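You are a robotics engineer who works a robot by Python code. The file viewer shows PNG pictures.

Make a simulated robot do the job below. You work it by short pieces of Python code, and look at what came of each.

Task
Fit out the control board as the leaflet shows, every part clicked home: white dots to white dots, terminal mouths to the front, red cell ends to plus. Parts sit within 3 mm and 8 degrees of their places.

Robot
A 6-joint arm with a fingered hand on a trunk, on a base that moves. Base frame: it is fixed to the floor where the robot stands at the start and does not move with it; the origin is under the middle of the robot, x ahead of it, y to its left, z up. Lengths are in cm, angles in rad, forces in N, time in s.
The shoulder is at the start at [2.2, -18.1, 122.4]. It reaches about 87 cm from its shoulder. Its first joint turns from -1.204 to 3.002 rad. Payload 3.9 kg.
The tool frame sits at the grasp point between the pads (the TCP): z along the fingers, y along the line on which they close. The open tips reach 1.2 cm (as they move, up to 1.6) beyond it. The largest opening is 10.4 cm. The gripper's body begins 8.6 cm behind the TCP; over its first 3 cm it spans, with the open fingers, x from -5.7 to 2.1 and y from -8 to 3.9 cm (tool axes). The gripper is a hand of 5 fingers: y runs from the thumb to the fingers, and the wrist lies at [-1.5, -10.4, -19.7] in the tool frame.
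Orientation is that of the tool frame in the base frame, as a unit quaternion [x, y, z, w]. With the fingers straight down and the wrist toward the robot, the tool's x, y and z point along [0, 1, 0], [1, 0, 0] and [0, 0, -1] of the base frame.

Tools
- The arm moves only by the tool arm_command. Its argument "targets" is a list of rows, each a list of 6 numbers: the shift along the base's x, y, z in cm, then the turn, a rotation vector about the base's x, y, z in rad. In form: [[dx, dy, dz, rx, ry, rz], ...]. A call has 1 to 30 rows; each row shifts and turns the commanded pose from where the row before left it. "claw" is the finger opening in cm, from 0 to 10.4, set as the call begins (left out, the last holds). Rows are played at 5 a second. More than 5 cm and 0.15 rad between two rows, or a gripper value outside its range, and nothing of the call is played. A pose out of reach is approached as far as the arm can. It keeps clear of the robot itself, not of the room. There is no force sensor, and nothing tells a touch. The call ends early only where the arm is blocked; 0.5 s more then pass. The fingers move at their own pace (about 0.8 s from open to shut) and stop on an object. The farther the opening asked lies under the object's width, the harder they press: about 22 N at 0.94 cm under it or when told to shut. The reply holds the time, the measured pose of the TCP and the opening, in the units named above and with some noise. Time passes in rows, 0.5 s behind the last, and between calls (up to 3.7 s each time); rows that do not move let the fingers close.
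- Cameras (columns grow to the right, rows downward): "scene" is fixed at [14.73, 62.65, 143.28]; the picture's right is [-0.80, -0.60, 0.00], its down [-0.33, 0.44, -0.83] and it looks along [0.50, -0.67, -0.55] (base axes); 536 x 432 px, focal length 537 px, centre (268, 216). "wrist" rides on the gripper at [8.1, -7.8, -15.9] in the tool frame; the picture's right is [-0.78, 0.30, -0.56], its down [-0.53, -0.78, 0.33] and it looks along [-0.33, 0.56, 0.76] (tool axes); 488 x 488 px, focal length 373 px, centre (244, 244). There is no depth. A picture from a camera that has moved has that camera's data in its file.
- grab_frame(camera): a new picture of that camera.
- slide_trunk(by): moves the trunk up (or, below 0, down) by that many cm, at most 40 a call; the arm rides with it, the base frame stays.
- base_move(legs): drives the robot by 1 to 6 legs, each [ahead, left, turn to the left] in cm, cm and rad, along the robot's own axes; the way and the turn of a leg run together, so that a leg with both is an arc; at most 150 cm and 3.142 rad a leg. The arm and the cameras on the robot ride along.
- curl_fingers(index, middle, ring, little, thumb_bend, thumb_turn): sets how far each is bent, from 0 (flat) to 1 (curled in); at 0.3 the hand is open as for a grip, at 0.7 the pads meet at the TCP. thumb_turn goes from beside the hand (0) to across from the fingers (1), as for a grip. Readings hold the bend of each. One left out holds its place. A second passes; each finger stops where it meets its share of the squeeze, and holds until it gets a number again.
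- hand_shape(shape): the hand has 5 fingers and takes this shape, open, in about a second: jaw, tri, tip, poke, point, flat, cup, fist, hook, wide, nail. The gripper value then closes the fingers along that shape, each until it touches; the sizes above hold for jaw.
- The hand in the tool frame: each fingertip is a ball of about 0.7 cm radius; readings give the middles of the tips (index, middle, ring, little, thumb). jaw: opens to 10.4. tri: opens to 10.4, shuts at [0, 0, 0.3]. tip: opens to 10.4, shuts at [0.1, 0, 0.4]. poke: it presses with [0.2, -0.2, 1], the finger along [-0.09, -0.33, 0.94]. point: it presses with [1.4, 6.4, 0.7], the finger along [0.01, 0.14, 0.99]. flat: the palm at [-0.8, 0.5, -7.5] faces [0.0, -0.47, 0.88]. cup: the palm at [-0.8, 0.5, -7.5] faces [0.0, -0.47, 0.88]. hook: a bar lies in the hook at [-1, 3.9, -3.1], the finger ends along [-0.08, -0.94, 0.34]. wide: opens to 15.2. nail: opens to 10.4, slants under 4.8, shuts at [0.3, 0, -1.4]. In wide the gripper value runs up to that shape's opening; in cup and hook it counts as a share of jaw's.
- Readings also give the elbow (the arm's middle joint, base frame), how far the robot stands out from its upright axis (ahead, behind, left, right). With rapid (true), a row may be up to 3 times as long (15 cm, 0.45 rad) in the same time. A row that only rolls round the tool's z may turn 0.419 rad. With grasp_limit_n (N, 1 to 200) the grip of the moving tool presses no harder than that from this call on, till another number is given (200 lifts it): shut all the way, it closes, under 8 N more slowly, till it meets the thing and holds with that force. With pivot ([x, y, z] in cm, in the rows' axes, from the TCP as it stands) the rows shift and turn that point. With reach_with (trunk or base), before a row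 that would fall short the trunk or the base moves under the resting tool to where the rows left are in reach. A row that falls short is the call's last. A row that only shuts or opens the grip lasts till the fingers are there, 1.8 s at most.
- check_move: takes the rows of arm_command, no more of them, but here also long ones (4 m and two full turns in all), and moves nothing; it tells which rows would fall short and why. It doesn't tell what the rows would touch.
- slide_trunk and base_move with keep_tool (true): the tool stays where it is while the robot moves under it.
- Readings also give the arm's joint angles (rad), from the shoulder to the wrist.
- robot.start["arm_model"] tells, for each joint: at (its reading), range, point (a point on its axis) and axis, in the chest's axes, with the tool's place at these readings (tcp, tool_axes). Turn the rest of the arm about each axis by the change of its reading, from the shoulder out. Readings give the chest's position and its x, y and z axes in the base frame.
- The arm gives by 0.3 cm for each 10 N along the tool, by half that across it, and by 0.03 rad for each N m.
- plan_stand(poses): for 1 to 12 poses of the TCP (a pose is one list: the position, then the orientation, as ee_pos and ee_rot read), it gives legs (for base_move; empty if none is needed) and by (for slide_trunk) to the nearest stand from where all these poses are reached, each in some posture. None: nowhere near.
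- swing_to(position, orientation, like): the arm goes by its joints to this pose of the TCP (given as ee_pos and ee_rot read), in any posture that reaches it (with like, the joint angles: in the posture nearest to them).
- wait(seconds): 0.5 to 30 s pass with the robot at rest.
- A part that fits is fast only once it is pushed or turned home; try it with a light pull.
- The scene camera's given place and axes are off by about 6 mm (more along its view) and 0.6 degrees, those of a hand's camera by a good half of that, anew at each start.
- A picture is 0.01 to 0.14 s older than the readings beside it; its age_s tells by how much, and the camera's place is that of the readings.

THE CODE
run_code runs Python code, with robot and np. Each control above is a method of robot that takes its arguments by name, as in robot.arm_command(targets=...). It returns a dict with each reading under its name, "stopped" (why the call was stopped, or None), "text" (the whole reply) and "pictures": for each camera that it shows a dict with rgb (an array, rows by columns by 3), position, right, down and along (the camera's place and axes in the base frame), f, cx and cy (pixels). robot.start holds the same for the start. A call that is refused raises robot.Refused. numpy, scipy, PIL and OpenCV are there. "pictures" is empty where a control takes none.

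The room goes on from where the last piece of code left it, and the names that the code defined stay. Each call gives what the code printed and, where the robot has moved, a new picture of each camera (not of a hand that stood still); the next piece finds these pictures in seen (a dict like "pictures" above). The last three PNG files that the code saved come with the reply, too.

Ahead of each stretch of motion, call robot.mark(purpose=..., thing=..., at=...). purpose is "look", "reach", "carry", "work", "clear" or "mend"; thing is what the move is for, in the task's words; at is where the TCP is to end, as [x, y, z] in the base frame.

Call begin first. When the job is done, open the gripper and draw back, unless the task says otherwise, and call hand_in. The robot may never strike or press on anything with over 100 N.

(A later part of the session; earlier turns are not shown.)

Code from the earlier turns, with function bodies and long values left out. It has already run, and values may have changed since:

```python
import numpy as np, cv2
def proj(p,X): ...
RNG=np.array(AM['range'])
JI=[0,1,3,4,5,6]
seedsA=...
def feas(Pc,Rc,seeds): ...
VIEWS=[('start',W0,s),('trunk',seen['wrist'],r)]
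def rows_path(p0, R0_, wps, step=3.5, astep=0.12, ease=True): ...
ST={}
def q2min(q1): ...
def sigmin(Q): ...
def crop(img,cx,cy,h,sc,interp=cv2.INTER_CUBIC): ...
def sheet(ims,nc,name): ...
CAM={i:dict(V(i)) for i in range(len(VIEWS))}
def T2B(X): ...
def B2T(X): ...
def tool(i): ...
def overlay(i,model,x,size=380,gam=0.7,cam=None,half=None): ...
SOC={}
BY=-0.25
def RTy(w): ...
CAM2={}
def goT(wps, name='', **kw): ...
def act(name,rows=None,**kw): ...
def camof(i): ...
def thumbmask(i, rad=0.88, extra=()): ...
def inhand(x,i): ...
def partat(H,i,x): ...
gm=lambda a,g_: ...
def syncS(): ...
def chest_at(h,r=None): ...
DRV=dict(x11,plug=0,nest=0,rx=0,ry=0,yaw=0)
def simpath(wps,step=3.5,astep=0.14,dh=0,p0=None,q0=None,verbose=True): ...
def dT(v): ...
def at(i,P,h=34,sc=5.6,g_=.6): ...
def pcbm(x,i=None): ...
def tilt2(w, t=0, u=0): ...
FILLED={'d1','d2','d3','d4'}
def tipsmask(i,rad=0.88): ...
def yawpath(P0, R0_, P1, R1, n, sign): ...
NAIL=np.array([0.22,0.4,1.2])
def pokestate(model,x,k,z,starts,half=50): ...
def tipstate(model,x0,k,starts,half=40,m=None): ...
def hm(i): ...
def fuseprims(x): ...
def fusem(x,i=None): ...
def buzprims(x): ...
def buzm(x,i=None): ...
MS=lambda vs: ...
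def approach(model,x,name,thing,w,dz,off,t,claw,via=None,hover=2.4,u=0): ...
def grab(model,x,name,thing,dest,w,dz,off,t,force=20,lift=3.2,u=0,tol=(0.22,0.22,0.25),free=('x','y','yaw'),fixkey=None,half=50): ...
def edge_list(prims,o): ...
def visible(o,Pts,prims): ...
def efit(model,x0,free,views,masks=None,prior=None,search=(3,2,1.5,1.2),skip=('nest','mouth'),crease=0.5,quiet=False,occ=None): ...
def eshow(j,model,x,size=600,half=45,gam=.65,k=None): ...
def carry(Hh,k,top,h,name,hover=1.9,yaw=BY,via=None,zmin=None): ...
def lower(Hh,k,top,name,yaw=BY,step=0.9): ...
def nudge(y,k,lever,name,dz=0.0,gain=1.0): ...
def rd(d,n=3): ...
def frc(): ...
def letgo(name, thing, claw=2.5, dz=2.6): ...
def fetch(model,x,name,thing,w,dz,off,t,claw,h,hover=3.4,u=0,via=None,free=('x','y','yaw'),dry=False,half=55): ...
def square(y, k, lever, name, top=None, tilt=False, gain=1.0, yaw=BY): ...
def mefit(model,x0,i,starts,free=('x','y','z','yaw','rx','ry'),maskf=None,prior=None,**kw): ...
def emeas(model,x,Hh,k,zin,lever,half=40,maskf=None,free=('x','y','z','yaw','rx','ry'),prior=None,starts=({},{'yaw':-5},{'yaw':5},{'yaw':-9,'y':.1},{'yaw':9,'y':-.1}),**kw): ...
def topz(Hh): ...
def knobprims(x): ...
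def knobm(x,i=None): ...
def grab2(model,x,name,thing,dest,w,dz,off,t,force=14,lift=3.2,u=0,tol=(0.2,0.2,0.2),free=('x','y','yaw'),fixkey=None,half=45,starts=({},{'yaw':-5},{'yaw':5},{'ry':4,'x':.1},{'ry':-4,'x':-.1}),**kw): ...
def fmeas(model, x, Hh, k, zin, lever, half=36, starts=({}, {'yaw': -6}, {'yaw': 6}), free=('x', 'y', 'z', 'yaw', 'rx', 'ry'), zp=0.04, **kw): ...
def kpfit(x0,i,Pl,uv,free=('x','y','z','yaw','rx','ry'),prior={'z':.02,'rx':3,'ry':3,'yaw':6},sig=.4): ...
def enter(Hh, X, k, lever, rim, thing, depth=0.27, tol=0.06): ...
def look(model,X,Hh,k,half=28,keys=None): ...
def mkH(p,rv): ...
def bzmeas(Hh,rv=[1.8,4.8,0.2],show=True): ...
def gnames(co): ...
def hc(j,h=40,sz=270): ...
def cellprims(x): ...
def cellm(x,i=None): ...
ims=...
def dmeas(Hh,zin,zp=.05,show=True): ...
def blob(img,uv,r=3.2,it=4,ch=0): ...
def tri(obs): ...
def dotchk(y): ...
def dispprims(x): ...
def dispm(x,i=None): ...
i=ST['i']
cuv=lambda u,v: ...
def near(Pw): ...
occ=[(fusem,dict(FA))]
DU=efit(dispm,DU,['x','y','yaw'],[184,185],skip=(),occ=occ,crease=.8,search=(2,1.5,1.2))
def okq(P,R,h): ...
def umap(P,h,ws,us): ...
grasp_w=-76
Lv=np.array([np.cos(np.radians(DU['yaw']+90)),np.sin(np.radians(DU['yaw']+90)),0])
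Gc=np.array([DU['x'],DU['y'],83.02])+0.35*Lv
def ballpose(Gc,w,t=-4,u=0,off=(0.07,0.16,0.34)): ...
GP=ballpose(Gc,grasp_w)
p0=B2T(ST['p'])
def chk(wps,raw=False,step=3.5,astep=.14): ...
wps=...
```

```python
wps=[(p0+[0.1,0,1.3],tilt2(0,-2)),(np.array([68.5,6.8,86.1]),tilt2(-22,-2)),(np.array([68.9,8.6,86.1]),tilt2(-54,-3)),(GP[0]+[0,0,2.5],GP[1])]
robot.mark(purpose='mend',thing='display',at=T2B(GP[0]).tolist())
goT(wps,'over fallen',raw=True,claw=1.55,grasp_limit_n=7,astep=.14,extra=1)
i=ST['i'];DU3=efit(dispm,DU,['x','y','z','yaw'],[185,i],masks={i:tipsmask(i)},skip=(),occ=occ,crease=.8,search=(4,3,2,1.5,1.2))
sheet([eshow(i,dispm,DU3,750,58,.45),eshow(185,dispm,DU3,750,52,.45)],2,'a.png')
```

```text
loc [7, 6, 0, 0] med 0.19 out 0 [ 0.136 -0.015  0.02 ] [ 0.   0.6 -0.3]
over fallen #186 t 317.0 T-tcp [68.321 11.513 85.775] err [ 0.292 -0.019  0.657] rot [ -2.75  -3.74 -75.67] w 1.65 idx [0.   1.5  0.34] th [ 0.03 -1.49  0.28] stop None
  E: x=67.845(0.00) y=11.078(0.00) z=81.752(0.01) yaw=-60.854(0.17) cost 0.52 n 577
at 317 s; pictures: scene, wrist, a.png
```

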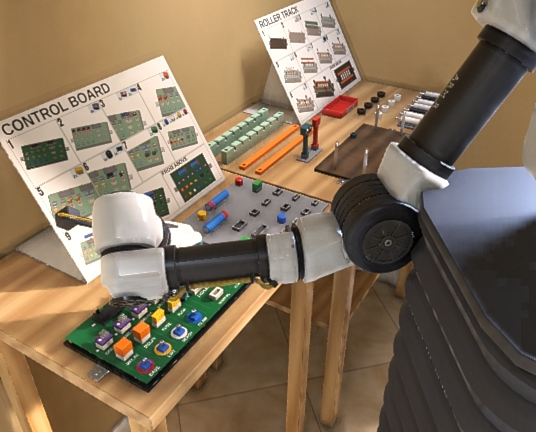

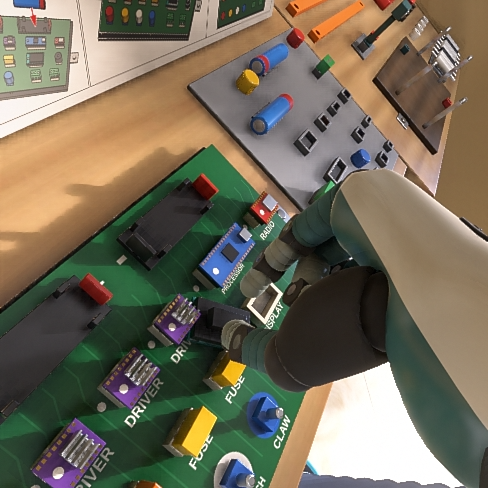

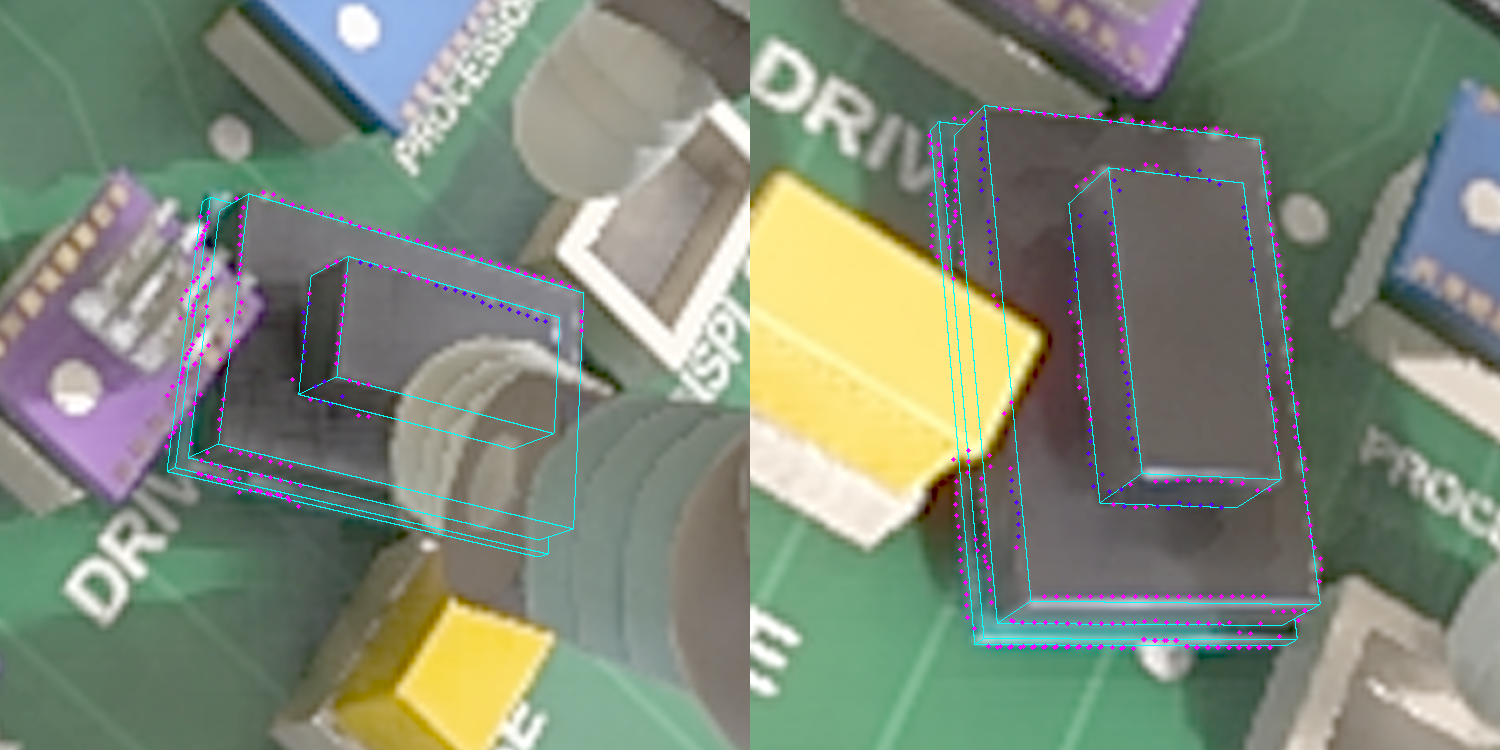

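```python
DU=DU3;Lv=np.array([np.cos(np.radians(DU['yaw']+90)),np.sin(np.radians(DU['yaw']+90)),0]);Gc=np.array([DU['x'],DU['y'],83.02])+0.35*Lv;GP=ballpose(Gc,grasp_w)
goT([(GP[0]+[0,0,1.7],GP[1]),(GP[0]+[0,0,0.95],GP[1])],'above plug',step=1.0,extra=1);print(GP[0])
e=B2T(ST['p'])-GP[0]
if np.abs(e[:2]).max()<0.3:
    goT([(GP[0]+[0,0,0.55],GP[1]),GP],'at plug',step=0.5,extra=1)
i=ST['i'];ye=efit(dispm,DU,['x','y','yaw'],[i],masks={i:tipsmask(i)},skip=(),occ=occ,crease=.8,search=(3,2,1.5,1.2))
sheet([eshow(i,dispm,ye,750,58,.45)],1,'a.png')
```

```text
loc [1, 6, 0, 0] med 0.11 out 0 [ 0.154  0.116 -0.008] [ 0.2 -0.   0.5]
above plug #187 t 318.7 T-tcp [67.98  11.384 84.35 ] err [ 0.234 -0.045  0.71 ] rot [ -2.79  -3.67 -76.14] w 1.65 idx [0.   1.5  0.34] th [ 0.03 -1.49  0.28] stop None
[68.038 11.409 83.348]
  loc [0, 4, 0, 0] med 0.17 out 0 [ 0.08  -0.078 -0.013] [-0.9 -0.5 -0.5]
at plug #188 t 320.2 T-tcp [67.963 11.331 83.524] err [ 0.159 -0.123  0.886] rot [ -2.62  -3.21 -75.62] w 1.49 idx [0.   1.5  0.34] th [ 0.14 -1.61  0.3 ] stop None
  E: x=67.836(0.01) y=11.081(0.01) yaw=-61.095(0.32) cost 0.49 n 223
at 320 s; pictures: scene, wrist, a.png
```

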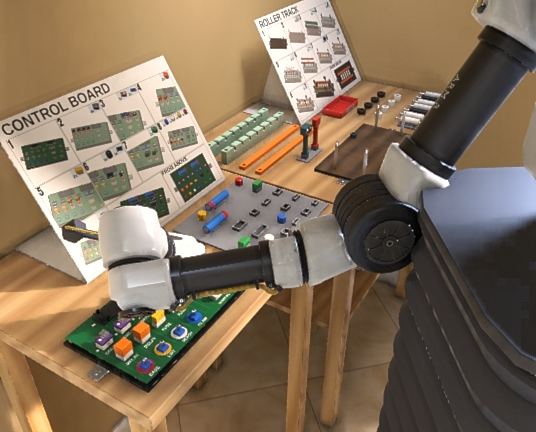

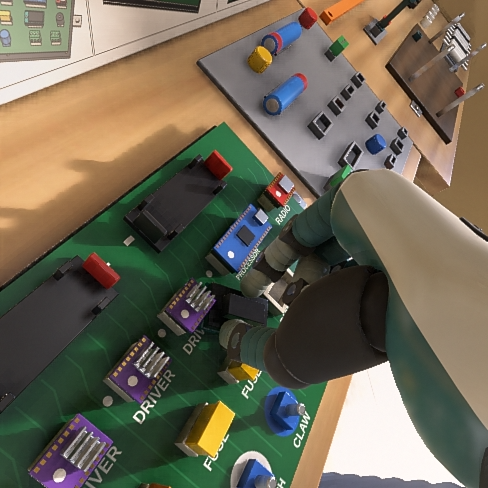

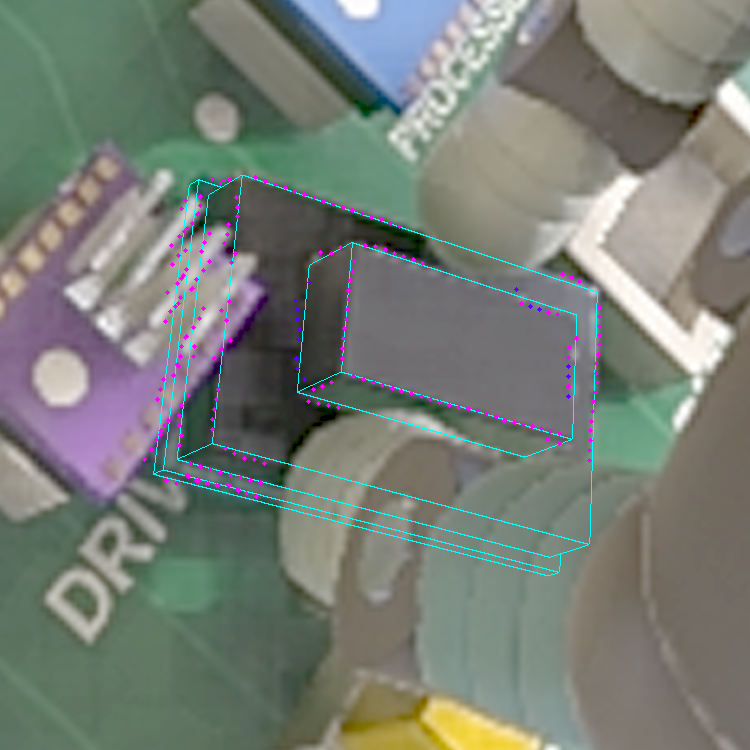

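```python
ST['ez']=0.71
act('pinch plug',[dT([0.08,0,0]),[0.]*6,[0.]*6,[0.]*6],claw=0.0,grasp_limit_n=7);print('F',frc())
i=ST['i'];ye=mefit(dispm,DU,i,({},{'yaw':-7},{'yaw':-14},{'yaw':-7,'y':-.15},{'yaw':-14,'y':-.15}),free=('x','y','yaw'),maskf=tipsmask,skip=(),occ=occ,crease=.8,search=(4,3,2,1.5,1.2),prior={'yaw':10})
print(rd({q:ye[q] for q in('x','y','yaw')}),inhand(ye,i)[0])
sheet([eshow(i,dispm,ye,750,58,.45),gm(crop(CAM[i]['rgb'],243,308,45,750/90),.45)],2,'a.png')
```

```text
loc [0, 4, 0, 0] med 0.13 out 0 [ 0.106  0.022 -0.02 ] [ 0.  -0.5  0.7]
pinch plug #189 t 321.6 T-tcp [68.02  11.372 83.625] err [ 0.136 -0.082  0.987] rot [ -2.55  -3.23 -75.65] w 0.45 idx [0.04 1.11 0.36] th [ 0.01 -0.98  0.25] stop None
F 9.228976523699622
  starts [(np.float64(0.55), np.float64(-62.6), 180, 0), (np.float64(0.57), np.float64(-62.6), 180, 0), (np.float64(0.6), np.float64(-58.7), 180, 0), (np.float64(0.61), np.float64(-69.0), 180, 0), (np.float64(0.64), np.float64(-68.5), 180, 0)]
{'x': 67.847, 'y': 11.059, 'yaw': -62.592} [-0.244  0.135  1.887]
at 322 s; pictures: scene, wrist, a.png
```

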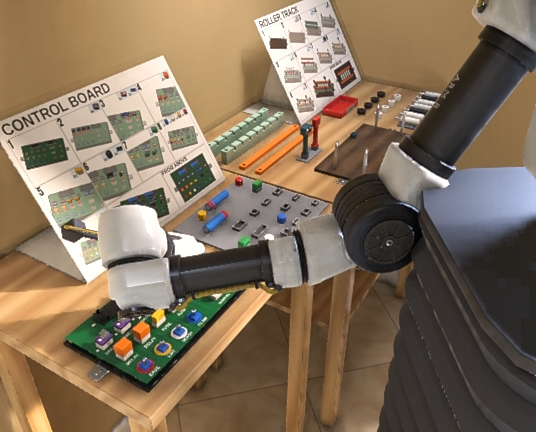

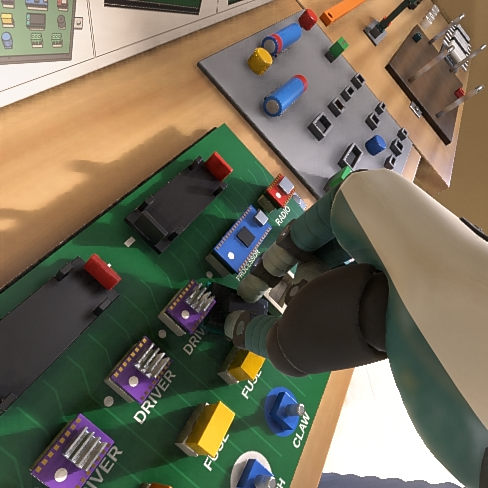

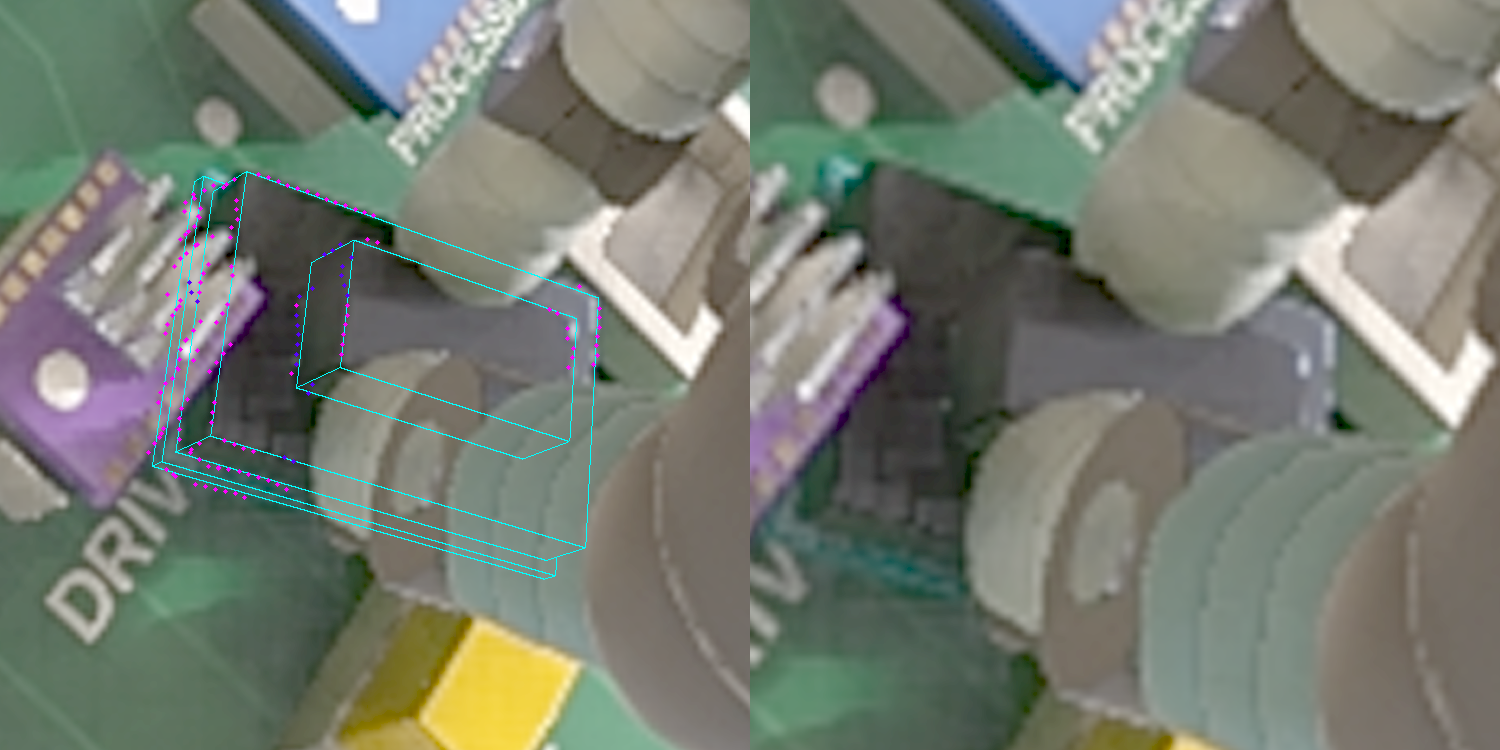

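```python
Hu=inhand(ye,i)
act('lift plug',[dT([0,0,0.25]),dT([-0.05,0,0.25]),dT([-0.12,-0.03,0.3]),[0.]*6]);print('F',frc())
i=ST['i'];xa=partat(Hu,i,DU);xa['rx']%=360
ya=mefit(dispm,xa,i,({},{'yaw':-7},{'yaw':-14}),free=('x','y','z','yaw','rx','ry'),maskf=tipsmask,skip=(),occ=occ,crease=.8,search=(4,3,2,1.5,1.2),prior={'yaw':10,'z':.1,'rx':4,'ry':4})
yb=mefit(dispm,ye,i,({},),free=('x','y','yaw'),maskf=tipsmask,skip=(),occ=occ,crease=.8,search=(2,1.5,1.2),prior={'yaw':3})
print(rd({q:ya[q] for q in('x','y','z','yaw','rx','ry')}),inhand(ya,i)[0])
sheet([overlay(i,dispm,ya,750,.45,half=58),gm(crop(CAM[i]['rgb'],243,308,45,750/90),.45)],2,'a.png')
```

```text
loc [1, 6, 0, 0] med 0.21 out 0 [ 0.068 -0.078 -0.012] [-0.1  0.4  0.1]
lift plug #190 t 322.9 T-tcp [67.732 11.261 84.193] err [ 0.018 -0.162  0.754] rot [ -2.67  -3.18 -75.63] w 0.01 idx [0.06 0.66 0.44] th [-0.04 -0.46  0.28] stop None
F 1.4786188664911808
  starts [(np.float64(0.48), np.float64(-74.4), np.float64(175.4), np.float64(0.6)), (np.float64(0.6), np.float64(-70.0), np.float64(182.7), np.float64(0.5)), (np.float64(0.62), np.float64(-73.2), np.float64(179.8), np.float64(-5.2))]
  starts [(np.float64(0.67), np.float64(-62.1), 180, 0)]
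{'x': 67.411, 'y': 11.251, 'z': 82.275, 'yaw': -74.352, 'rx': 175.43, 'ry': 0.56} [-0.309 -0.198  1.91 ]
at 323 s; pictures: scene, wrist, a.png
```

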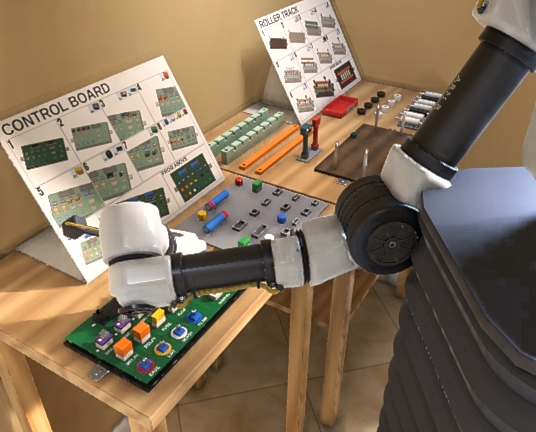

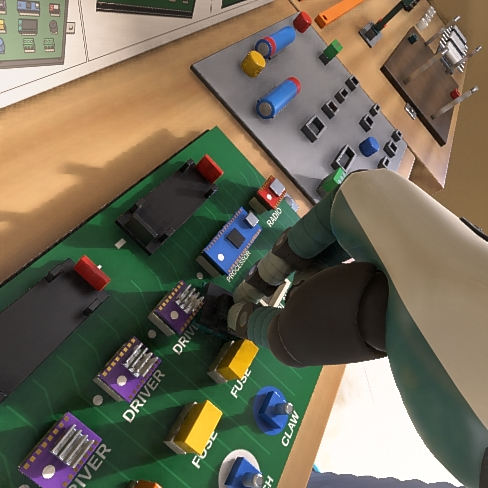

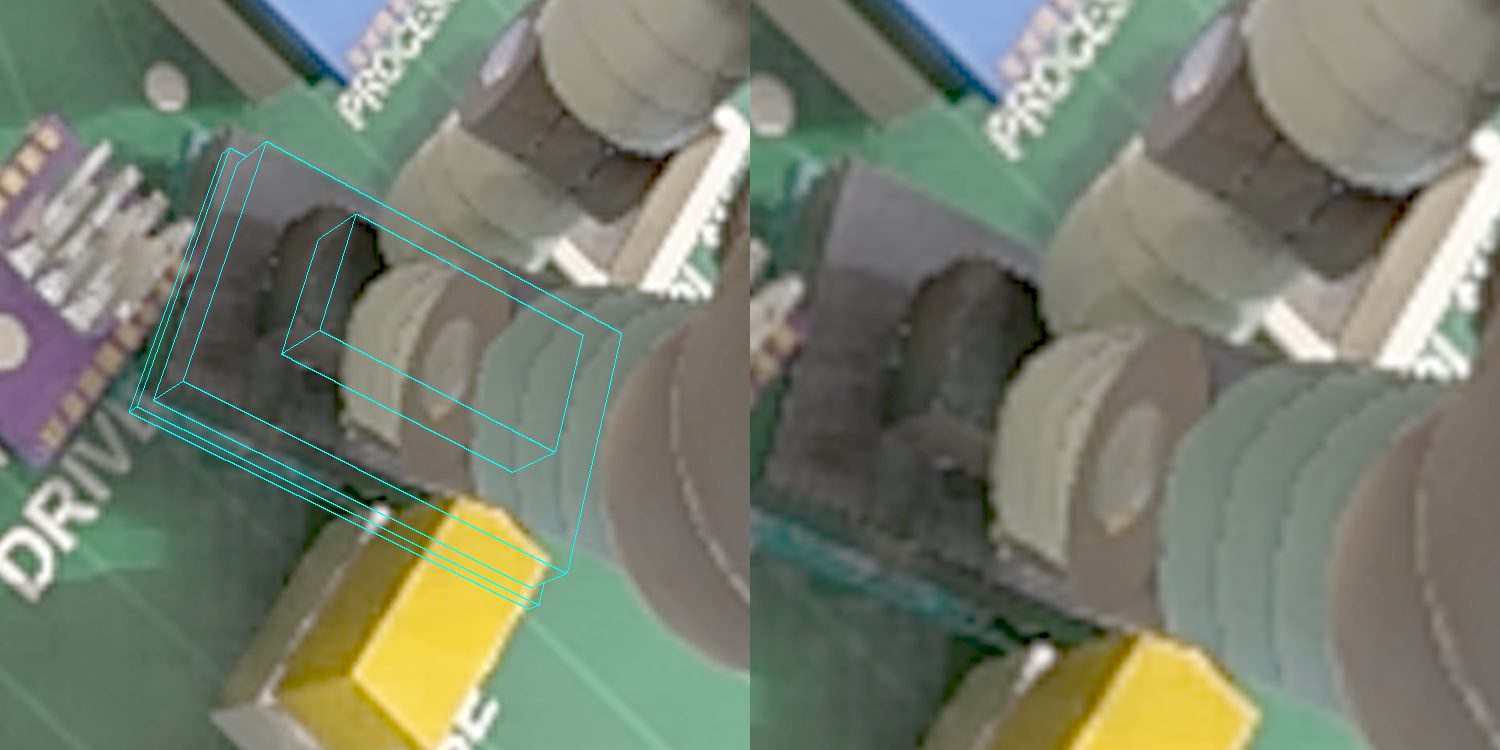

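```python
i=ST['i'];best=None
for dy_ in(-.15,0):
  for dw_ in(0,-5,-10):
    yb=efit(dispm,dict(DU,yaw=DU['yaw']+dw_,y=DU['y']+dy_),['x','y','yaw'],[i],masks={i:tipsmask(i)|thumbmask(i)},skip=(),occ=occ+[(pcbm,dict(DRV,x=SOC['d4']['x'],y=SOC['d4']['y'],z=83.04,yaw=BY,rx=0,ry=0,nest=0))],crease=.8,search=(4,3,2,1.5,1.2))
    if best is None or yb['cost']<best['cost']:best=yb
DU4=best;ims=[overlay(i,dispm,DU4,560,.45,half=58)]
# thumb in tool axes: draw ball and lines of constant tool z at x=+0.45
def tdraw(j,cam=None,h=22,sz=560):
    c=cam or CAM[j];p,R=tool(j);f=np.array(VIEWS[j][2]['fingertips']);T_=f[4]+[0.03,0.16,0];m=proj(c,p+R@(T_+[0.2,-0.1,0.3]));im=np.ascontiguousarray(gm(crop(c['rgb'],m[0],m[1],h,sz/(2*h)),.55));tf=lambda P:((proj(c,p+np.array(P)@R.T)-m+h)*sz/(2*h)).astype(np.int32)
    for z in(0.5,0.7,0.9,1.1):
        cv2.polylines(im,[tf([T_+[0.4,-0.9,z],T_+[0.4,0.3,z],T_+[-0.4,0.3,z]])],False,(255,0,255),1);cv2.putText(im,'%.1f'%z,tuple(int(q) for q in tf([T_+[0.4,-0.9,z]])[0]),0,.45,(255,255,0),1)
    u=tf([T_])[0];cv2.circle(im,tuple(int(q) for q in u),int(0.7*c['f']/np.linalg.norm(p+R@T_-c['position'])*sz/(2*h)),(0,255,255),1);return im
ims+=[tdraw(175),tdraw(160)]+[tdraw(j,CAM2['S%d'%j],9) for j in(175,160,157)]
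sheet(ims,3,'a.png')
```

```text
Traceback (most recent call last):
  File "code288", line 4, in <module>
    yb=efit(dispm,dict(DU,yaw=DU['yaw']+dw_,y=DU['y']+dy_),['x','y','yaw'],[i],masks={i:tipsmask(i)|thumbmask(i)},skip=(),occ=occ+[(pcbm,dict(DRV,x=SOC['d4']['x'],y=SOC['d4']['y'],z=83.04,yaw=BY,rx=0,ry=0,nest=0))],crease=.8,search=(4,3,2,1.5,1.2))
  File "code192", line 59, in efit
    p2,R2,pr2=om(ox,j);ok&=visible((c['position']-p2)@R2,(Pw-p2)@R2,pr2)
              ~~^^^^^^
  File "code106", line 14, in pcbm
    def pcbm(x,i=None):return (*opose(x),pcbprims(x))
                                         ~~~~~~~~^^^
  File "code106", line 8, in pcbprims
    n=x['n']
      ~^^^^^
KeyError: 'n'
at 323 s; pictures: none, as the robot has not moved
```

```python
import inspect
print([type(v) for v in VIEWS[-1]], ST['i'])
from PIL import Image
Image.fromarray(camof(190)['rgb']).resize((976,976),Image.BICUBIC).save('w.png')
fr=robot.grab_frame(camera='scene')
sc=fr['pictures']['scene']
Image.fromarray(sc['rgb']).resize((1072,864),Image.BICUBIC).save('s.png')
print(fr['text'][:1500])
```

```text
[<class 'str'>, <class 'dict'>, <class 'dict'>] 190
taken
at 323 s; pictures: w.png, s.png
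```

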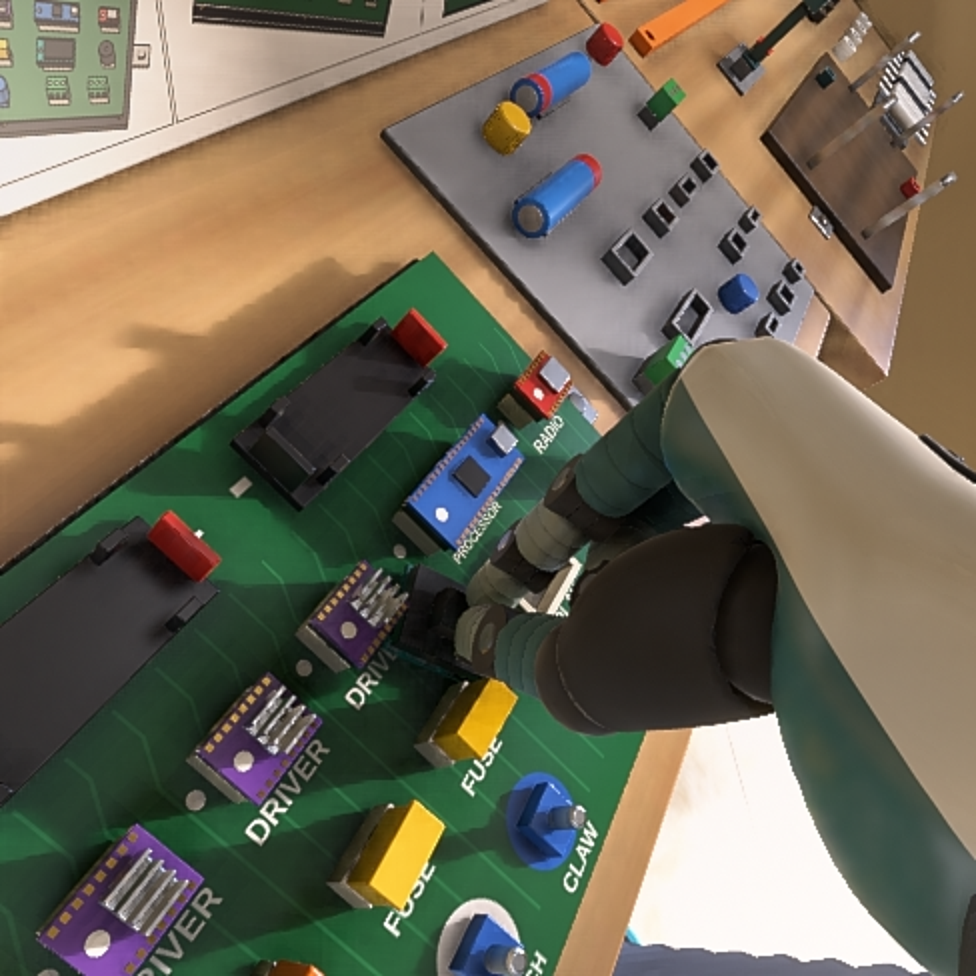

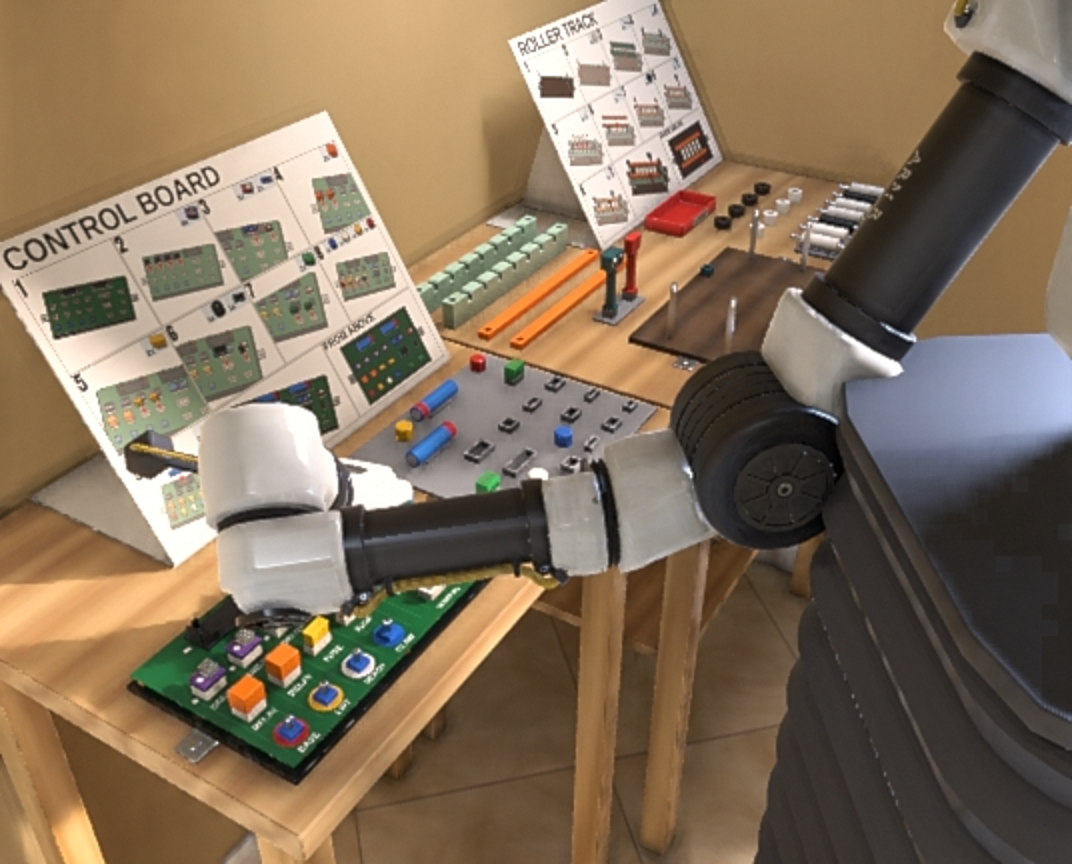

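```python
print([ (i,VIEWS[i][0]) for i in range(176,191)])
print({k:(v if not isinstance(v,(list,dict)) else '...') for k,v in VIEWS[190][2].items() if k not in('text','pictures')})
print(VIEWS[190][2]['fingertips'])
print(FILLED)
ims=[at(i,[67.85,11.07,82.4],h=40,sc=6,g_=.5) for i in (186,187,188,189,190)]
sheet(ims,3,'a.png')
```

```text
[(176, 'carry disp'), (177, 'lower disp'), (178, 'into mouth'), (179, 'slide'), (180, 'recentre'), (181, 'centre'), (182, 'centre'), (183, 'into mouth'), (184, 'push'), (185, 'look'), (186, 'over fallen'), (187, 'above plug'), (188, 'at plug'), (189, 'pinch plug'), (190, 'lift plug')]
{'stopped': None, 'time_s': 322.9, 'ee_pos': '...', 'ee_rot': '...', 'width': 0.01, 'shape': 'tip', 'bend': '...', 'fingertips': '...', 'joint angles': '...', 'elbow': '...', "joints allow a turn about the tool's z of": '...', 'trunk travel left (down, up)': '...', 'robot x, y, heading': '...', 'stands out': '...', 'chest position': '...', 'chest axes': '...'}
[[0.06, 0.66, 0.44], [-0.87, -0.43, -4.9], [-2.48, -0.71, -5.74], [-3.58, -0.94, -6.35], [-0.04, -0.46, 0.28]]
{'d1', 'r1', 'f2', 'proc', 'r2', 'buzz', 'd4', 'd3', 'd2', 'radio', 'f1'}
at 323 s; pictures: a.png
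```

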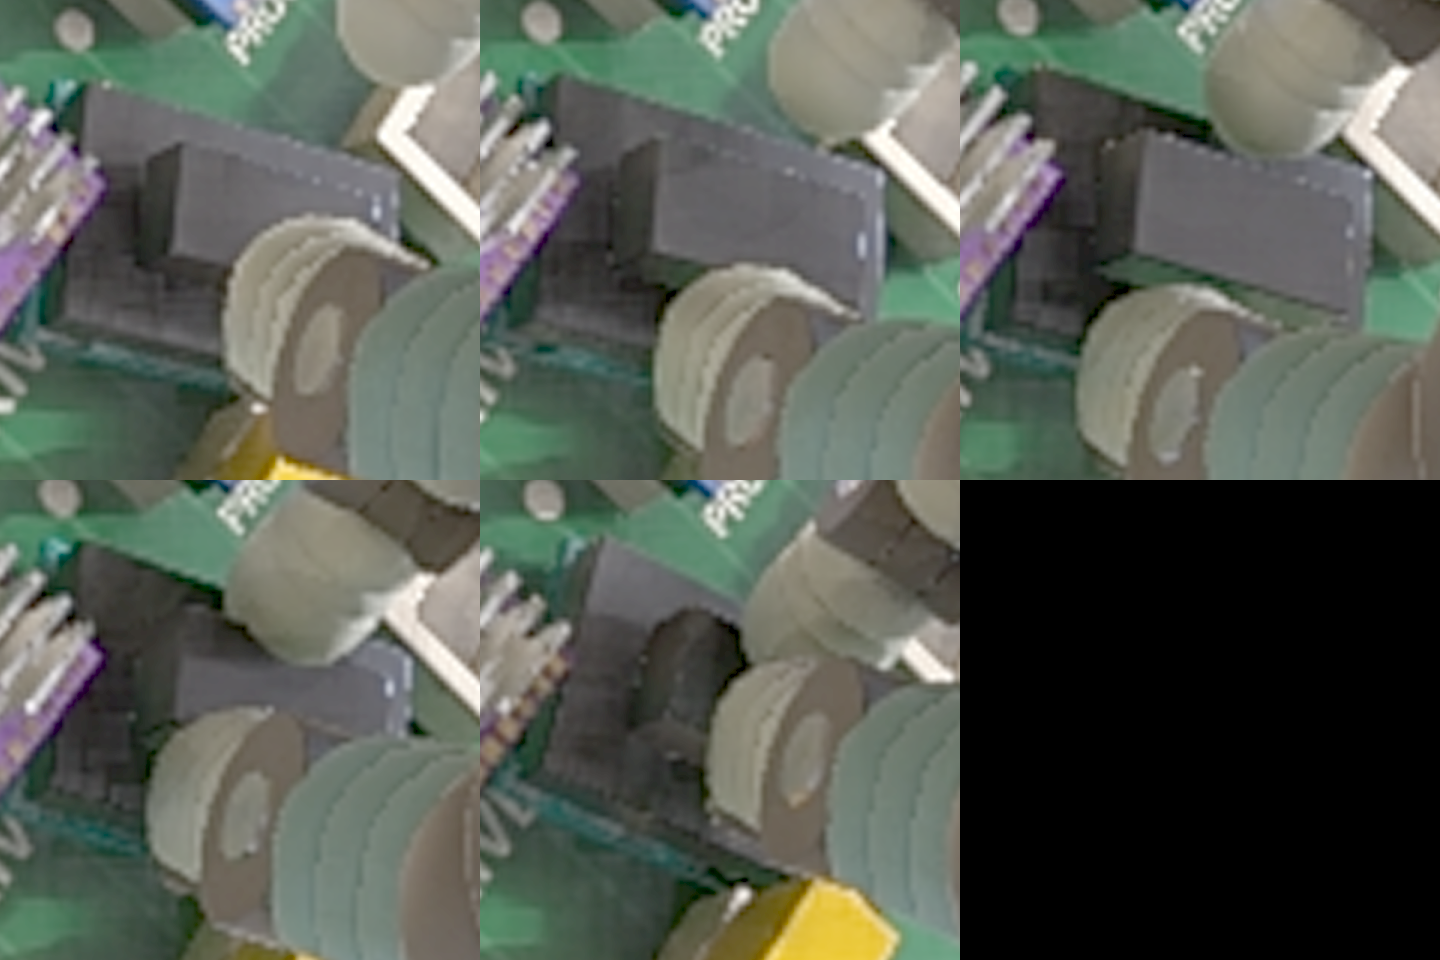

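```python
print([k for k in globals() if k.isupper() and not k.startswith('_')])
print({k:np.round(v,2).tolist() if not isinstance(v,dict) else v for k,v in SOC.items()})
m=tipsmask(190)
best=None
for s in ({}, {'yaw':-6},{'yaw':-10},{'yaw':-6,'y':.15},{'yaw':-6,'x':.15},{'yaw':-3,'y':.15,'x':-.1}):
    x=dict(DU)
    for k,v in s.items():x[k]+=v
    y=efit(dispm,x,('x','y','yaw'),[190],masks={190:m})
    if best is None or y['cost']<best['cost']:best=y
y=efit(dispm,best,('x','y','yaw'),[190],masks={190:m})
a=eshow(190,dispm,y,size=700,half=45,gam=.5)
y2=efit(dispm,DU,('x','y','yaw'),[188],masks={188:tipsmask(188)})
b=eshow(188,dispm,y2,size=700,half=45,gam=.5)
sheet([a,b],2,'a.png')
```

```text
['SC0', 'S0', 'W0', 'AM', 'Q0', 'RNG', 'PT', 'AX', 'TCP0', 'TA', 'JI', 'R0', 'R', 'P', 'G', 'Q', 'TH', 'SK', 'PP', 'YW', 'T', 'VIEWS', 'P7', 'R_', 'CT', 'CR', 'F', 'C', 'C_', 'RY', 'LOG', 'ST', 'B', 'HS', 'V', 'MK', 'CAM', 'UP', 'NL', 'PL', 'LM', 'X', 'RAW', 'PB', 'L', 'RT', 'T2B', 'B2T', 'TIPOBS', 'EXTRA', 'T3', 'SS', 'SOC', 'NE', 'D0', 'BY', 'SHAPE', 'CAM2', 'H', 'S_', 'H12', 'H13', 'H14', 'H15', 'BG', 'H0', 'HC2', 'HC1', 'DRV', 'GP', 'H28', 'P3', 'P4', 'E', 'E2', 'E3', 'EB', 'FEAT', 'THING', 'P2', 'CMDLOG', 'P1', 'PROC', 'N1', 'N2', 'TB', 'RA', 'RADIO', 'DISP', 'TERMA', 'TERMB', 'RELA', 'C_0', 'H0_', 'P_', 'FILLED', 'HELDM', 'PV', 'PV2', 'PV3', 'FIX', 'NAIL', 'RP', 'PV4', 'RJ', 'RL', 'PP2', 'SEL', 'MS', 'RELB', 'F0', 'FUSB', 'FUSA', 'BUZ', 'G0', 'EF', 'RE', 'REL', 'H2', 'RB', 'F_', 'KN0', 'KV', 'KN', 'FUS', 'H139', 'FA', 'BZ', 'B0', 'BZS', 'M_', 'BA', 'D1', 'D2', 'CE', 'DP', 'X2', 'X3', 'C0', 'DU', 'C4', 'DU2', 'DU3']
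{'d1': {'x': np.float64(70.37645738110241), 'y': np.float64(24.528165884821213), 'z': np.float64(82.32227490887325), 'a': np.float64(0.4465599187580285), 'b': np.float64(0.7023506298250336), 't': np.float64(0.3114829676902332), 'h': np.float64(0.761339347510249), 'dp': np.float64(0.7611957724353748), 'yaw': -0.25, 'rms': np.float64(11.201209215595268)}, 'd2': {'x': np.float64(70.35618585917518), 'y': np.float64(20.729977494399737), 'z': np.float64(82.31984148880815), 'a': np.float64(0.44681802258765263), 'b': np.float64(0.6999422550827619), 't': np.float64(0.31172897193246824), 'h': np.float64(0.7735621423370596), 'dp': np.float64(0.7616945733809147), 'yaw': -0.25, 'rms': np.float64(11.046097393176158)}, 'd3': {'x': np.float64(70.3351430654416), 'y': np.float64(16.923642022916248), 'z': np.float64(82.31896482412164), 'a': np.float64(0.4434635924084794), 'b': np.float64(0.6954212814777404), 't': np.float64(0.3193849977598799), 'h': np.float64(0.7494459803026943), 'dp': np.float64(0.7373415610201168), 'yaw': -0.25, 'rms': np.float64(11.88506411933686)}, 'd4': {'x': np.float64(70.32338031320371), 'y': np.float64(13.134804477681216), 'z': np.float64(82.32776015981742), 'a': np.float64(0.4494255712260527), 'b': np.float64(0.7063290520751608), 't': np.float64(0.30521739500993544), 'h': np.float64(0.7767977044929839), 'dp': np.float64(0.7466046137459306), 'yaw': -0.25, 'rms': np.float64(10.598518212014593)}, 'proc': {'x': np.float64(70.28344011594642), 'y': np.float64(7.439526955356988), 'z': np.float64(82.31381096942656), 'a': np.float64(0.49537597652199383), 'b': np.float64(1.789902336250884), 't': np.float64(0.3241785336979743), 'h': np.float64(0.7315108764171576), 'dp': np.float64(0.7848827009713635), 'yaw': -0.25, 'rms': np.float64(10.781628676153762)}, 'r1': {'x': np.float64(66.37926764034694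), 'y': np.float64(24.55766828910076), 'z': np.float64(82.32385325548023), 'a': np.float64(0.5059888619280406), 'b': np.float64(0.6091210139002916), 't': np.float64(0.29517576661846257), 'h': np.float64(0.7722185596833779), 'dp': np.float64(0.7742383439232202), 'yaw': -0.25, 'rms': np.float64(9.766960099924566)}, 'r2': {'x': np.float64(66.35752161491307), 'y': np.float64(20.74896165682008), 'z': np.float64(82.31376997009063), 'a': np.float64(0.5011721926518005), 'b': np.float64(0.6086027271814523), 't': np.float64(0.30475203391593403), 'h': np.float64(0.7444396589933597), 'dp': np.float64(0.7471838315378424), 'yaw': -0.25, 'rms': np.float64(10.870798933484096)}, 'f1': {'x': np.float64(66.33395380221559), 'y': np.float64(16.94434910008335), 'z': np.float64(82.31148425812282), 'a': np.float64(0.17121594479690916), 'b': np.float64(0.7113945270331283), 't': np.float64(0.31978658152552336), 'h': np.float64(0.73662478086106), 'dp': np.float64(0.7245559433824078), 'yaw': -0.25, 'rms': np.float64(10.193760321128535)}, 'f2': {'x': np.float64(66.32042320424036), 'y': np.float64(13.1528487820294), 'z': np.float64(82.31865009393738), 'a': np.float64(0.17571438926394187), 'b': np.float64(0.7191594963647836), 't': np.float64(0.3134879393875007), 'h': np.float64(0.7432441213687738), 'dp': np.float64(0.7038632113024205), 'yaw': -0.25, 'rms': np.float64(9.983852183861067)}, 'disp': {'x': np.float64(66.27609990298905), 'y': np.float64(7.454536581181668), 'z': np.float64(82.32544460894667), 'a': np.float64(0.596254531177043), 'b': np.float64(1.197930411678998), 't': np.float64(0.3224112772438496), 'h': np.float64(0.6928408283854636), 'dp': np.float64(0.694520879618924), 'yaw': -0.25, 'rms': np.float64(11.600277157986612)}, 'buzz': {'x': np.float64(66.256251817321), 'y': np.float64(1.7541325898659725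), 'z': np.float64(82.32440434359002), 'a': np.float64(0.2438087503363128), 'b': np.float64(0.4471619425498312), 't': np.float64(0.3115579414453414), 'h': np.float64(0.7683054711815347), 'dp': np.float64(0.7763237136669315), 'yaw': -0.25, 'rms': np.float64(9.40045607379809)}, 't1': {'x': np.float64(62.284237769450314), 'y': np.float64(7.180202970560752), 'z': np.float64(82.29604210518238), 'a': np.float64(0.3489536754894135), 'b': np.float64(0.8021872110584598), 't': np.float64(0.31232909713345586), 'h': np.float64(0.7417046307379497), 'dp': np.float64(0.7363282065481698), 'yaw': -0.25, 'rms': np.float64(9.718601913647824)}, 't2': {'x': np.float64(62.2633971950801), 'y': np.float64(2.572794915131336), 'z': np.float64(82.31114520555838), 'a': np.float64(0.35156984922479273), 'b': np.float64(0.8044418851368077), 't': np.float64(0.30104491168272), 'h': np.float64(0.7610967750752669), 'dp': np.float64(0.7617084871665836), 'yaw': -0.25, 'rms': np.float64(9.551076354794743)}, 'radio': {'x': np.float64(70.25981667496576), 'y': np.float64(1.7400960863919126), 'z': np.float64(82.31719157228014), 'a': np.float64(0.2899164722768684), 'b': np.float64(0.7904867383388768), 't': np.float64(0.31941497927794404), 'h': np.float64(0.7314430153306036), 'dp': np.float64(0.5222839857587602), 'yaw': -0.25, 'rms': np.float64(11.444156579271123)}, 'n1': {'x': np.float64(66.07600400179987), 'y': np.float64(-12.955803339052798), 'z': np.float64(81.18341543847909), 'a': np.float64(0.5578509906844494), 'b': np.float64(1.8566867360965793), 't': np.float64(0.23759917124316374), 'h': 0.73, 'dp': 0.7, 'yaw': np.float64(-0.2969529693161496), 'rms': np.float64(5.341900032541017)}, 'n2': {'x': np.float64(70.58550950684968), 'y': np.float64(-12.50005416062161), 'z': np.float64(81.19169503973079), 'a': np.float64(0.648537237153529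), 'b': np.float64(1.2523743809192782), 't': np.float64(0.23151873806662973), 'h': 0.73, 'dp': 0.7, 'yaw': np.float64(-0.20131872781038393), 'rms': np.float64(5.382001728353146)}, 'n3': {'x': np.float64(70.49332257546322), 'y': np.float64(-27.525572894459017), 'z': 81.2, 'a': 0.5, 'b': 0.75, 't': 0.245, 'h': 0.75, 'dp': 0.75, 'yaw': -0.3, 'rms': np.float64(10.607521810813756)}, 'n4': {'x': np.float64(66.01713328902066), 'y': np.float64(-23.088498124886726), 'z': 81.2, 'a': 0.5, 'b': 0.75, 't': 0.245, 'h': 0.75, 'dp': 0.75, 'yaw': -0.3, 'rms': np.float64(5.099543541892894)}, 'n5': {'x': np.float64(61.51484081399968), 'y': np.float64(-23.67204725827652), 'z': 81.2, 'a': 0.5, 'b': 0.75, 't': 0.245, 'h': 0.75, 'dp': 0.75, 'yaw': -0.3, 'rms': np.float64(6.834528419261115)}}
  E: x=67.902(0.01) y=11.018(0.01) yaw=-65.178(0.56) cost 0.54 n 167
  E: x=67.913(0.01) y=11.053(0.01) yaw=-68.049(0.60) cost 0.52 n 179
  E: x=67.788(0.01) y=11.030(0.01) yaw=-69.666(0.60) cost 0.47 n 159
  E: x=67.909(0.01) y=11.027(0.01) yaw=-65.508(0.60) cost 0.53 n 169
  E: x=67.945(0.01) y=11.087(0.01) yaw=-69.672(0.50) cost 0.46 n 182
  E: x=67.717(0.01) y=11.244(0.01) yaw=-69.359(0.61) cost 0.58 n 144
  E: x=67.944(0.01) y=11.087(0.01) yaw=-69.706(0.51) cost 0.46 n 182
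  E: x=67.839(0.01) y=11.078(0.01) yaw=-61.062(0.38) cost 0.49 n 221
at 323 s; pictures: a.png
```

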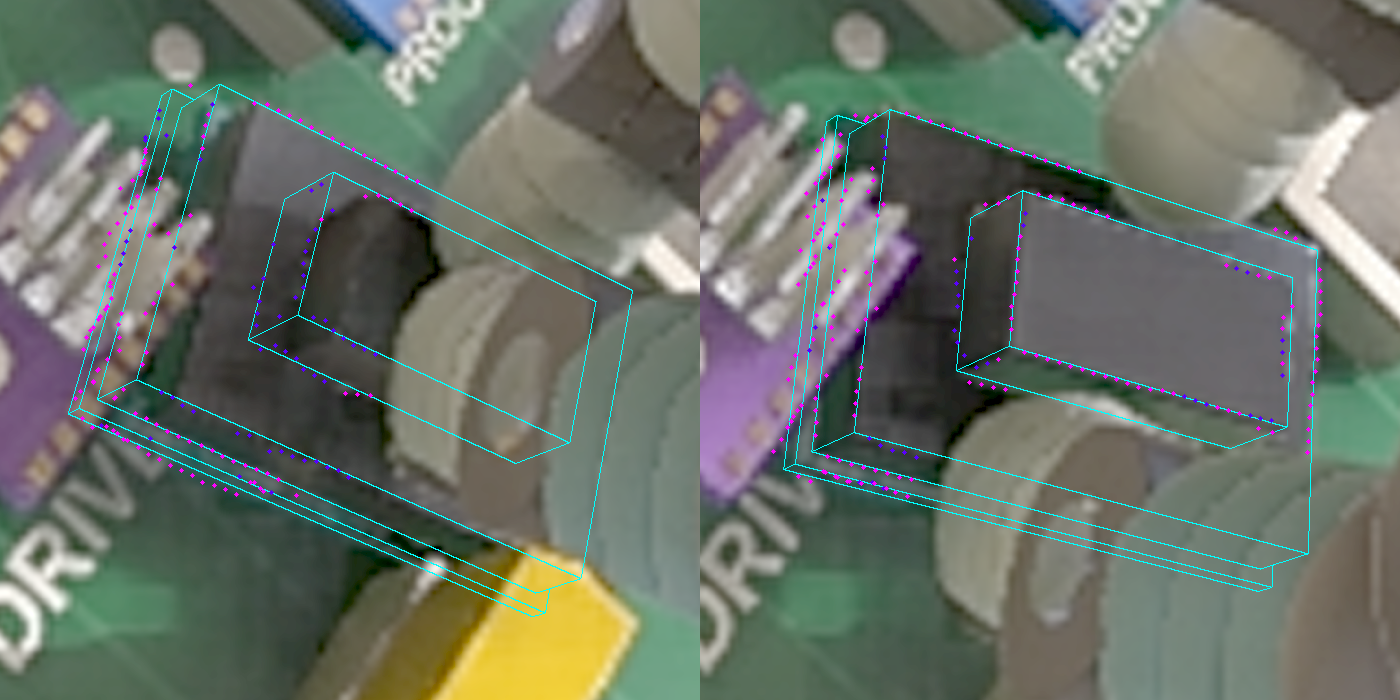

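```python
def boxmask(i,boxes):
    c=camof(i);m=np.zeros(c['rgb'].shape[:2],np.uint8)
    for (x0,x1,y0,y1,z0,z1) in boxes:
        P_8=np.array([T2B([a,b,cc]) for a in(x0,x1) for b in(y0,y1) for cc in(z0,z1)])
        h=cv2.convexHull(np.round(proj(c,P_8)*8-4).astype(np.int32));cv2.fillConvexPoly(m,h,1,shift=3)
    return m
OBST=dict(d4=(69.48,71.17,12.04,14.23,82.3,83.05),d4h=(69.7,70.95,12.1,13.3,83,83.6),f2=(65.85,66.79,12.17,14.13,82.3,83.68))
m=tipsmask(190)|boxmask(190,OBST.values())
res=[]
for s in ({'yaw':-8,'x':-.2,'y':-.1},{'yaw':-8,'x':-.3,'y':-.1},{'yaw':-8,'x':-.15,'y':0},{'yaw':-5,'x':-.2,'y':-.1}):
    x=dict(DU)
    for k,v in s.items():x[k]+=v
    y=efit(dispm,x,('x','y','yaw'),[190],masks={190:m});res.append(y)
y=min(res,key=lambda q:q['cost']);y=efit(dispm,y,('x','y','yaw'),[190],masks={190:m})
DU4=y
a=eshow(190,dispm,y,size=700,half=45,gam=.5)
sheet([a,np.dstack([cv2.resize(m*255,(700,700))]*3)],2,'a.png')
print(NAIL if 'NAIL' in globals() else None)
```

```text
E: x=67.654(0.01) y=10.978(0.02) yaw=-69.538(0.67) cost 0.34 n 120
  E: x=67.654(0.01) y=10.978(0.02) yaw=-69.538(0.67) cost 0.34 n 120
  E: x=67.654(0.01) y=10.978(0.02) yaw=-69.545(0.67) cost 0.34 n 120
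  E: x=67.654(0.01) y=10.977(0.02) yaw=-69.516(0.67) cost 0.34 n 120
  E: x=67.654(0.01) y=10.978(0.02) yaw=-69.579(0.65) cost 0.32 n 120
[0.22 0.4  1.2 ]
at 323 s; pictures: a.png
```

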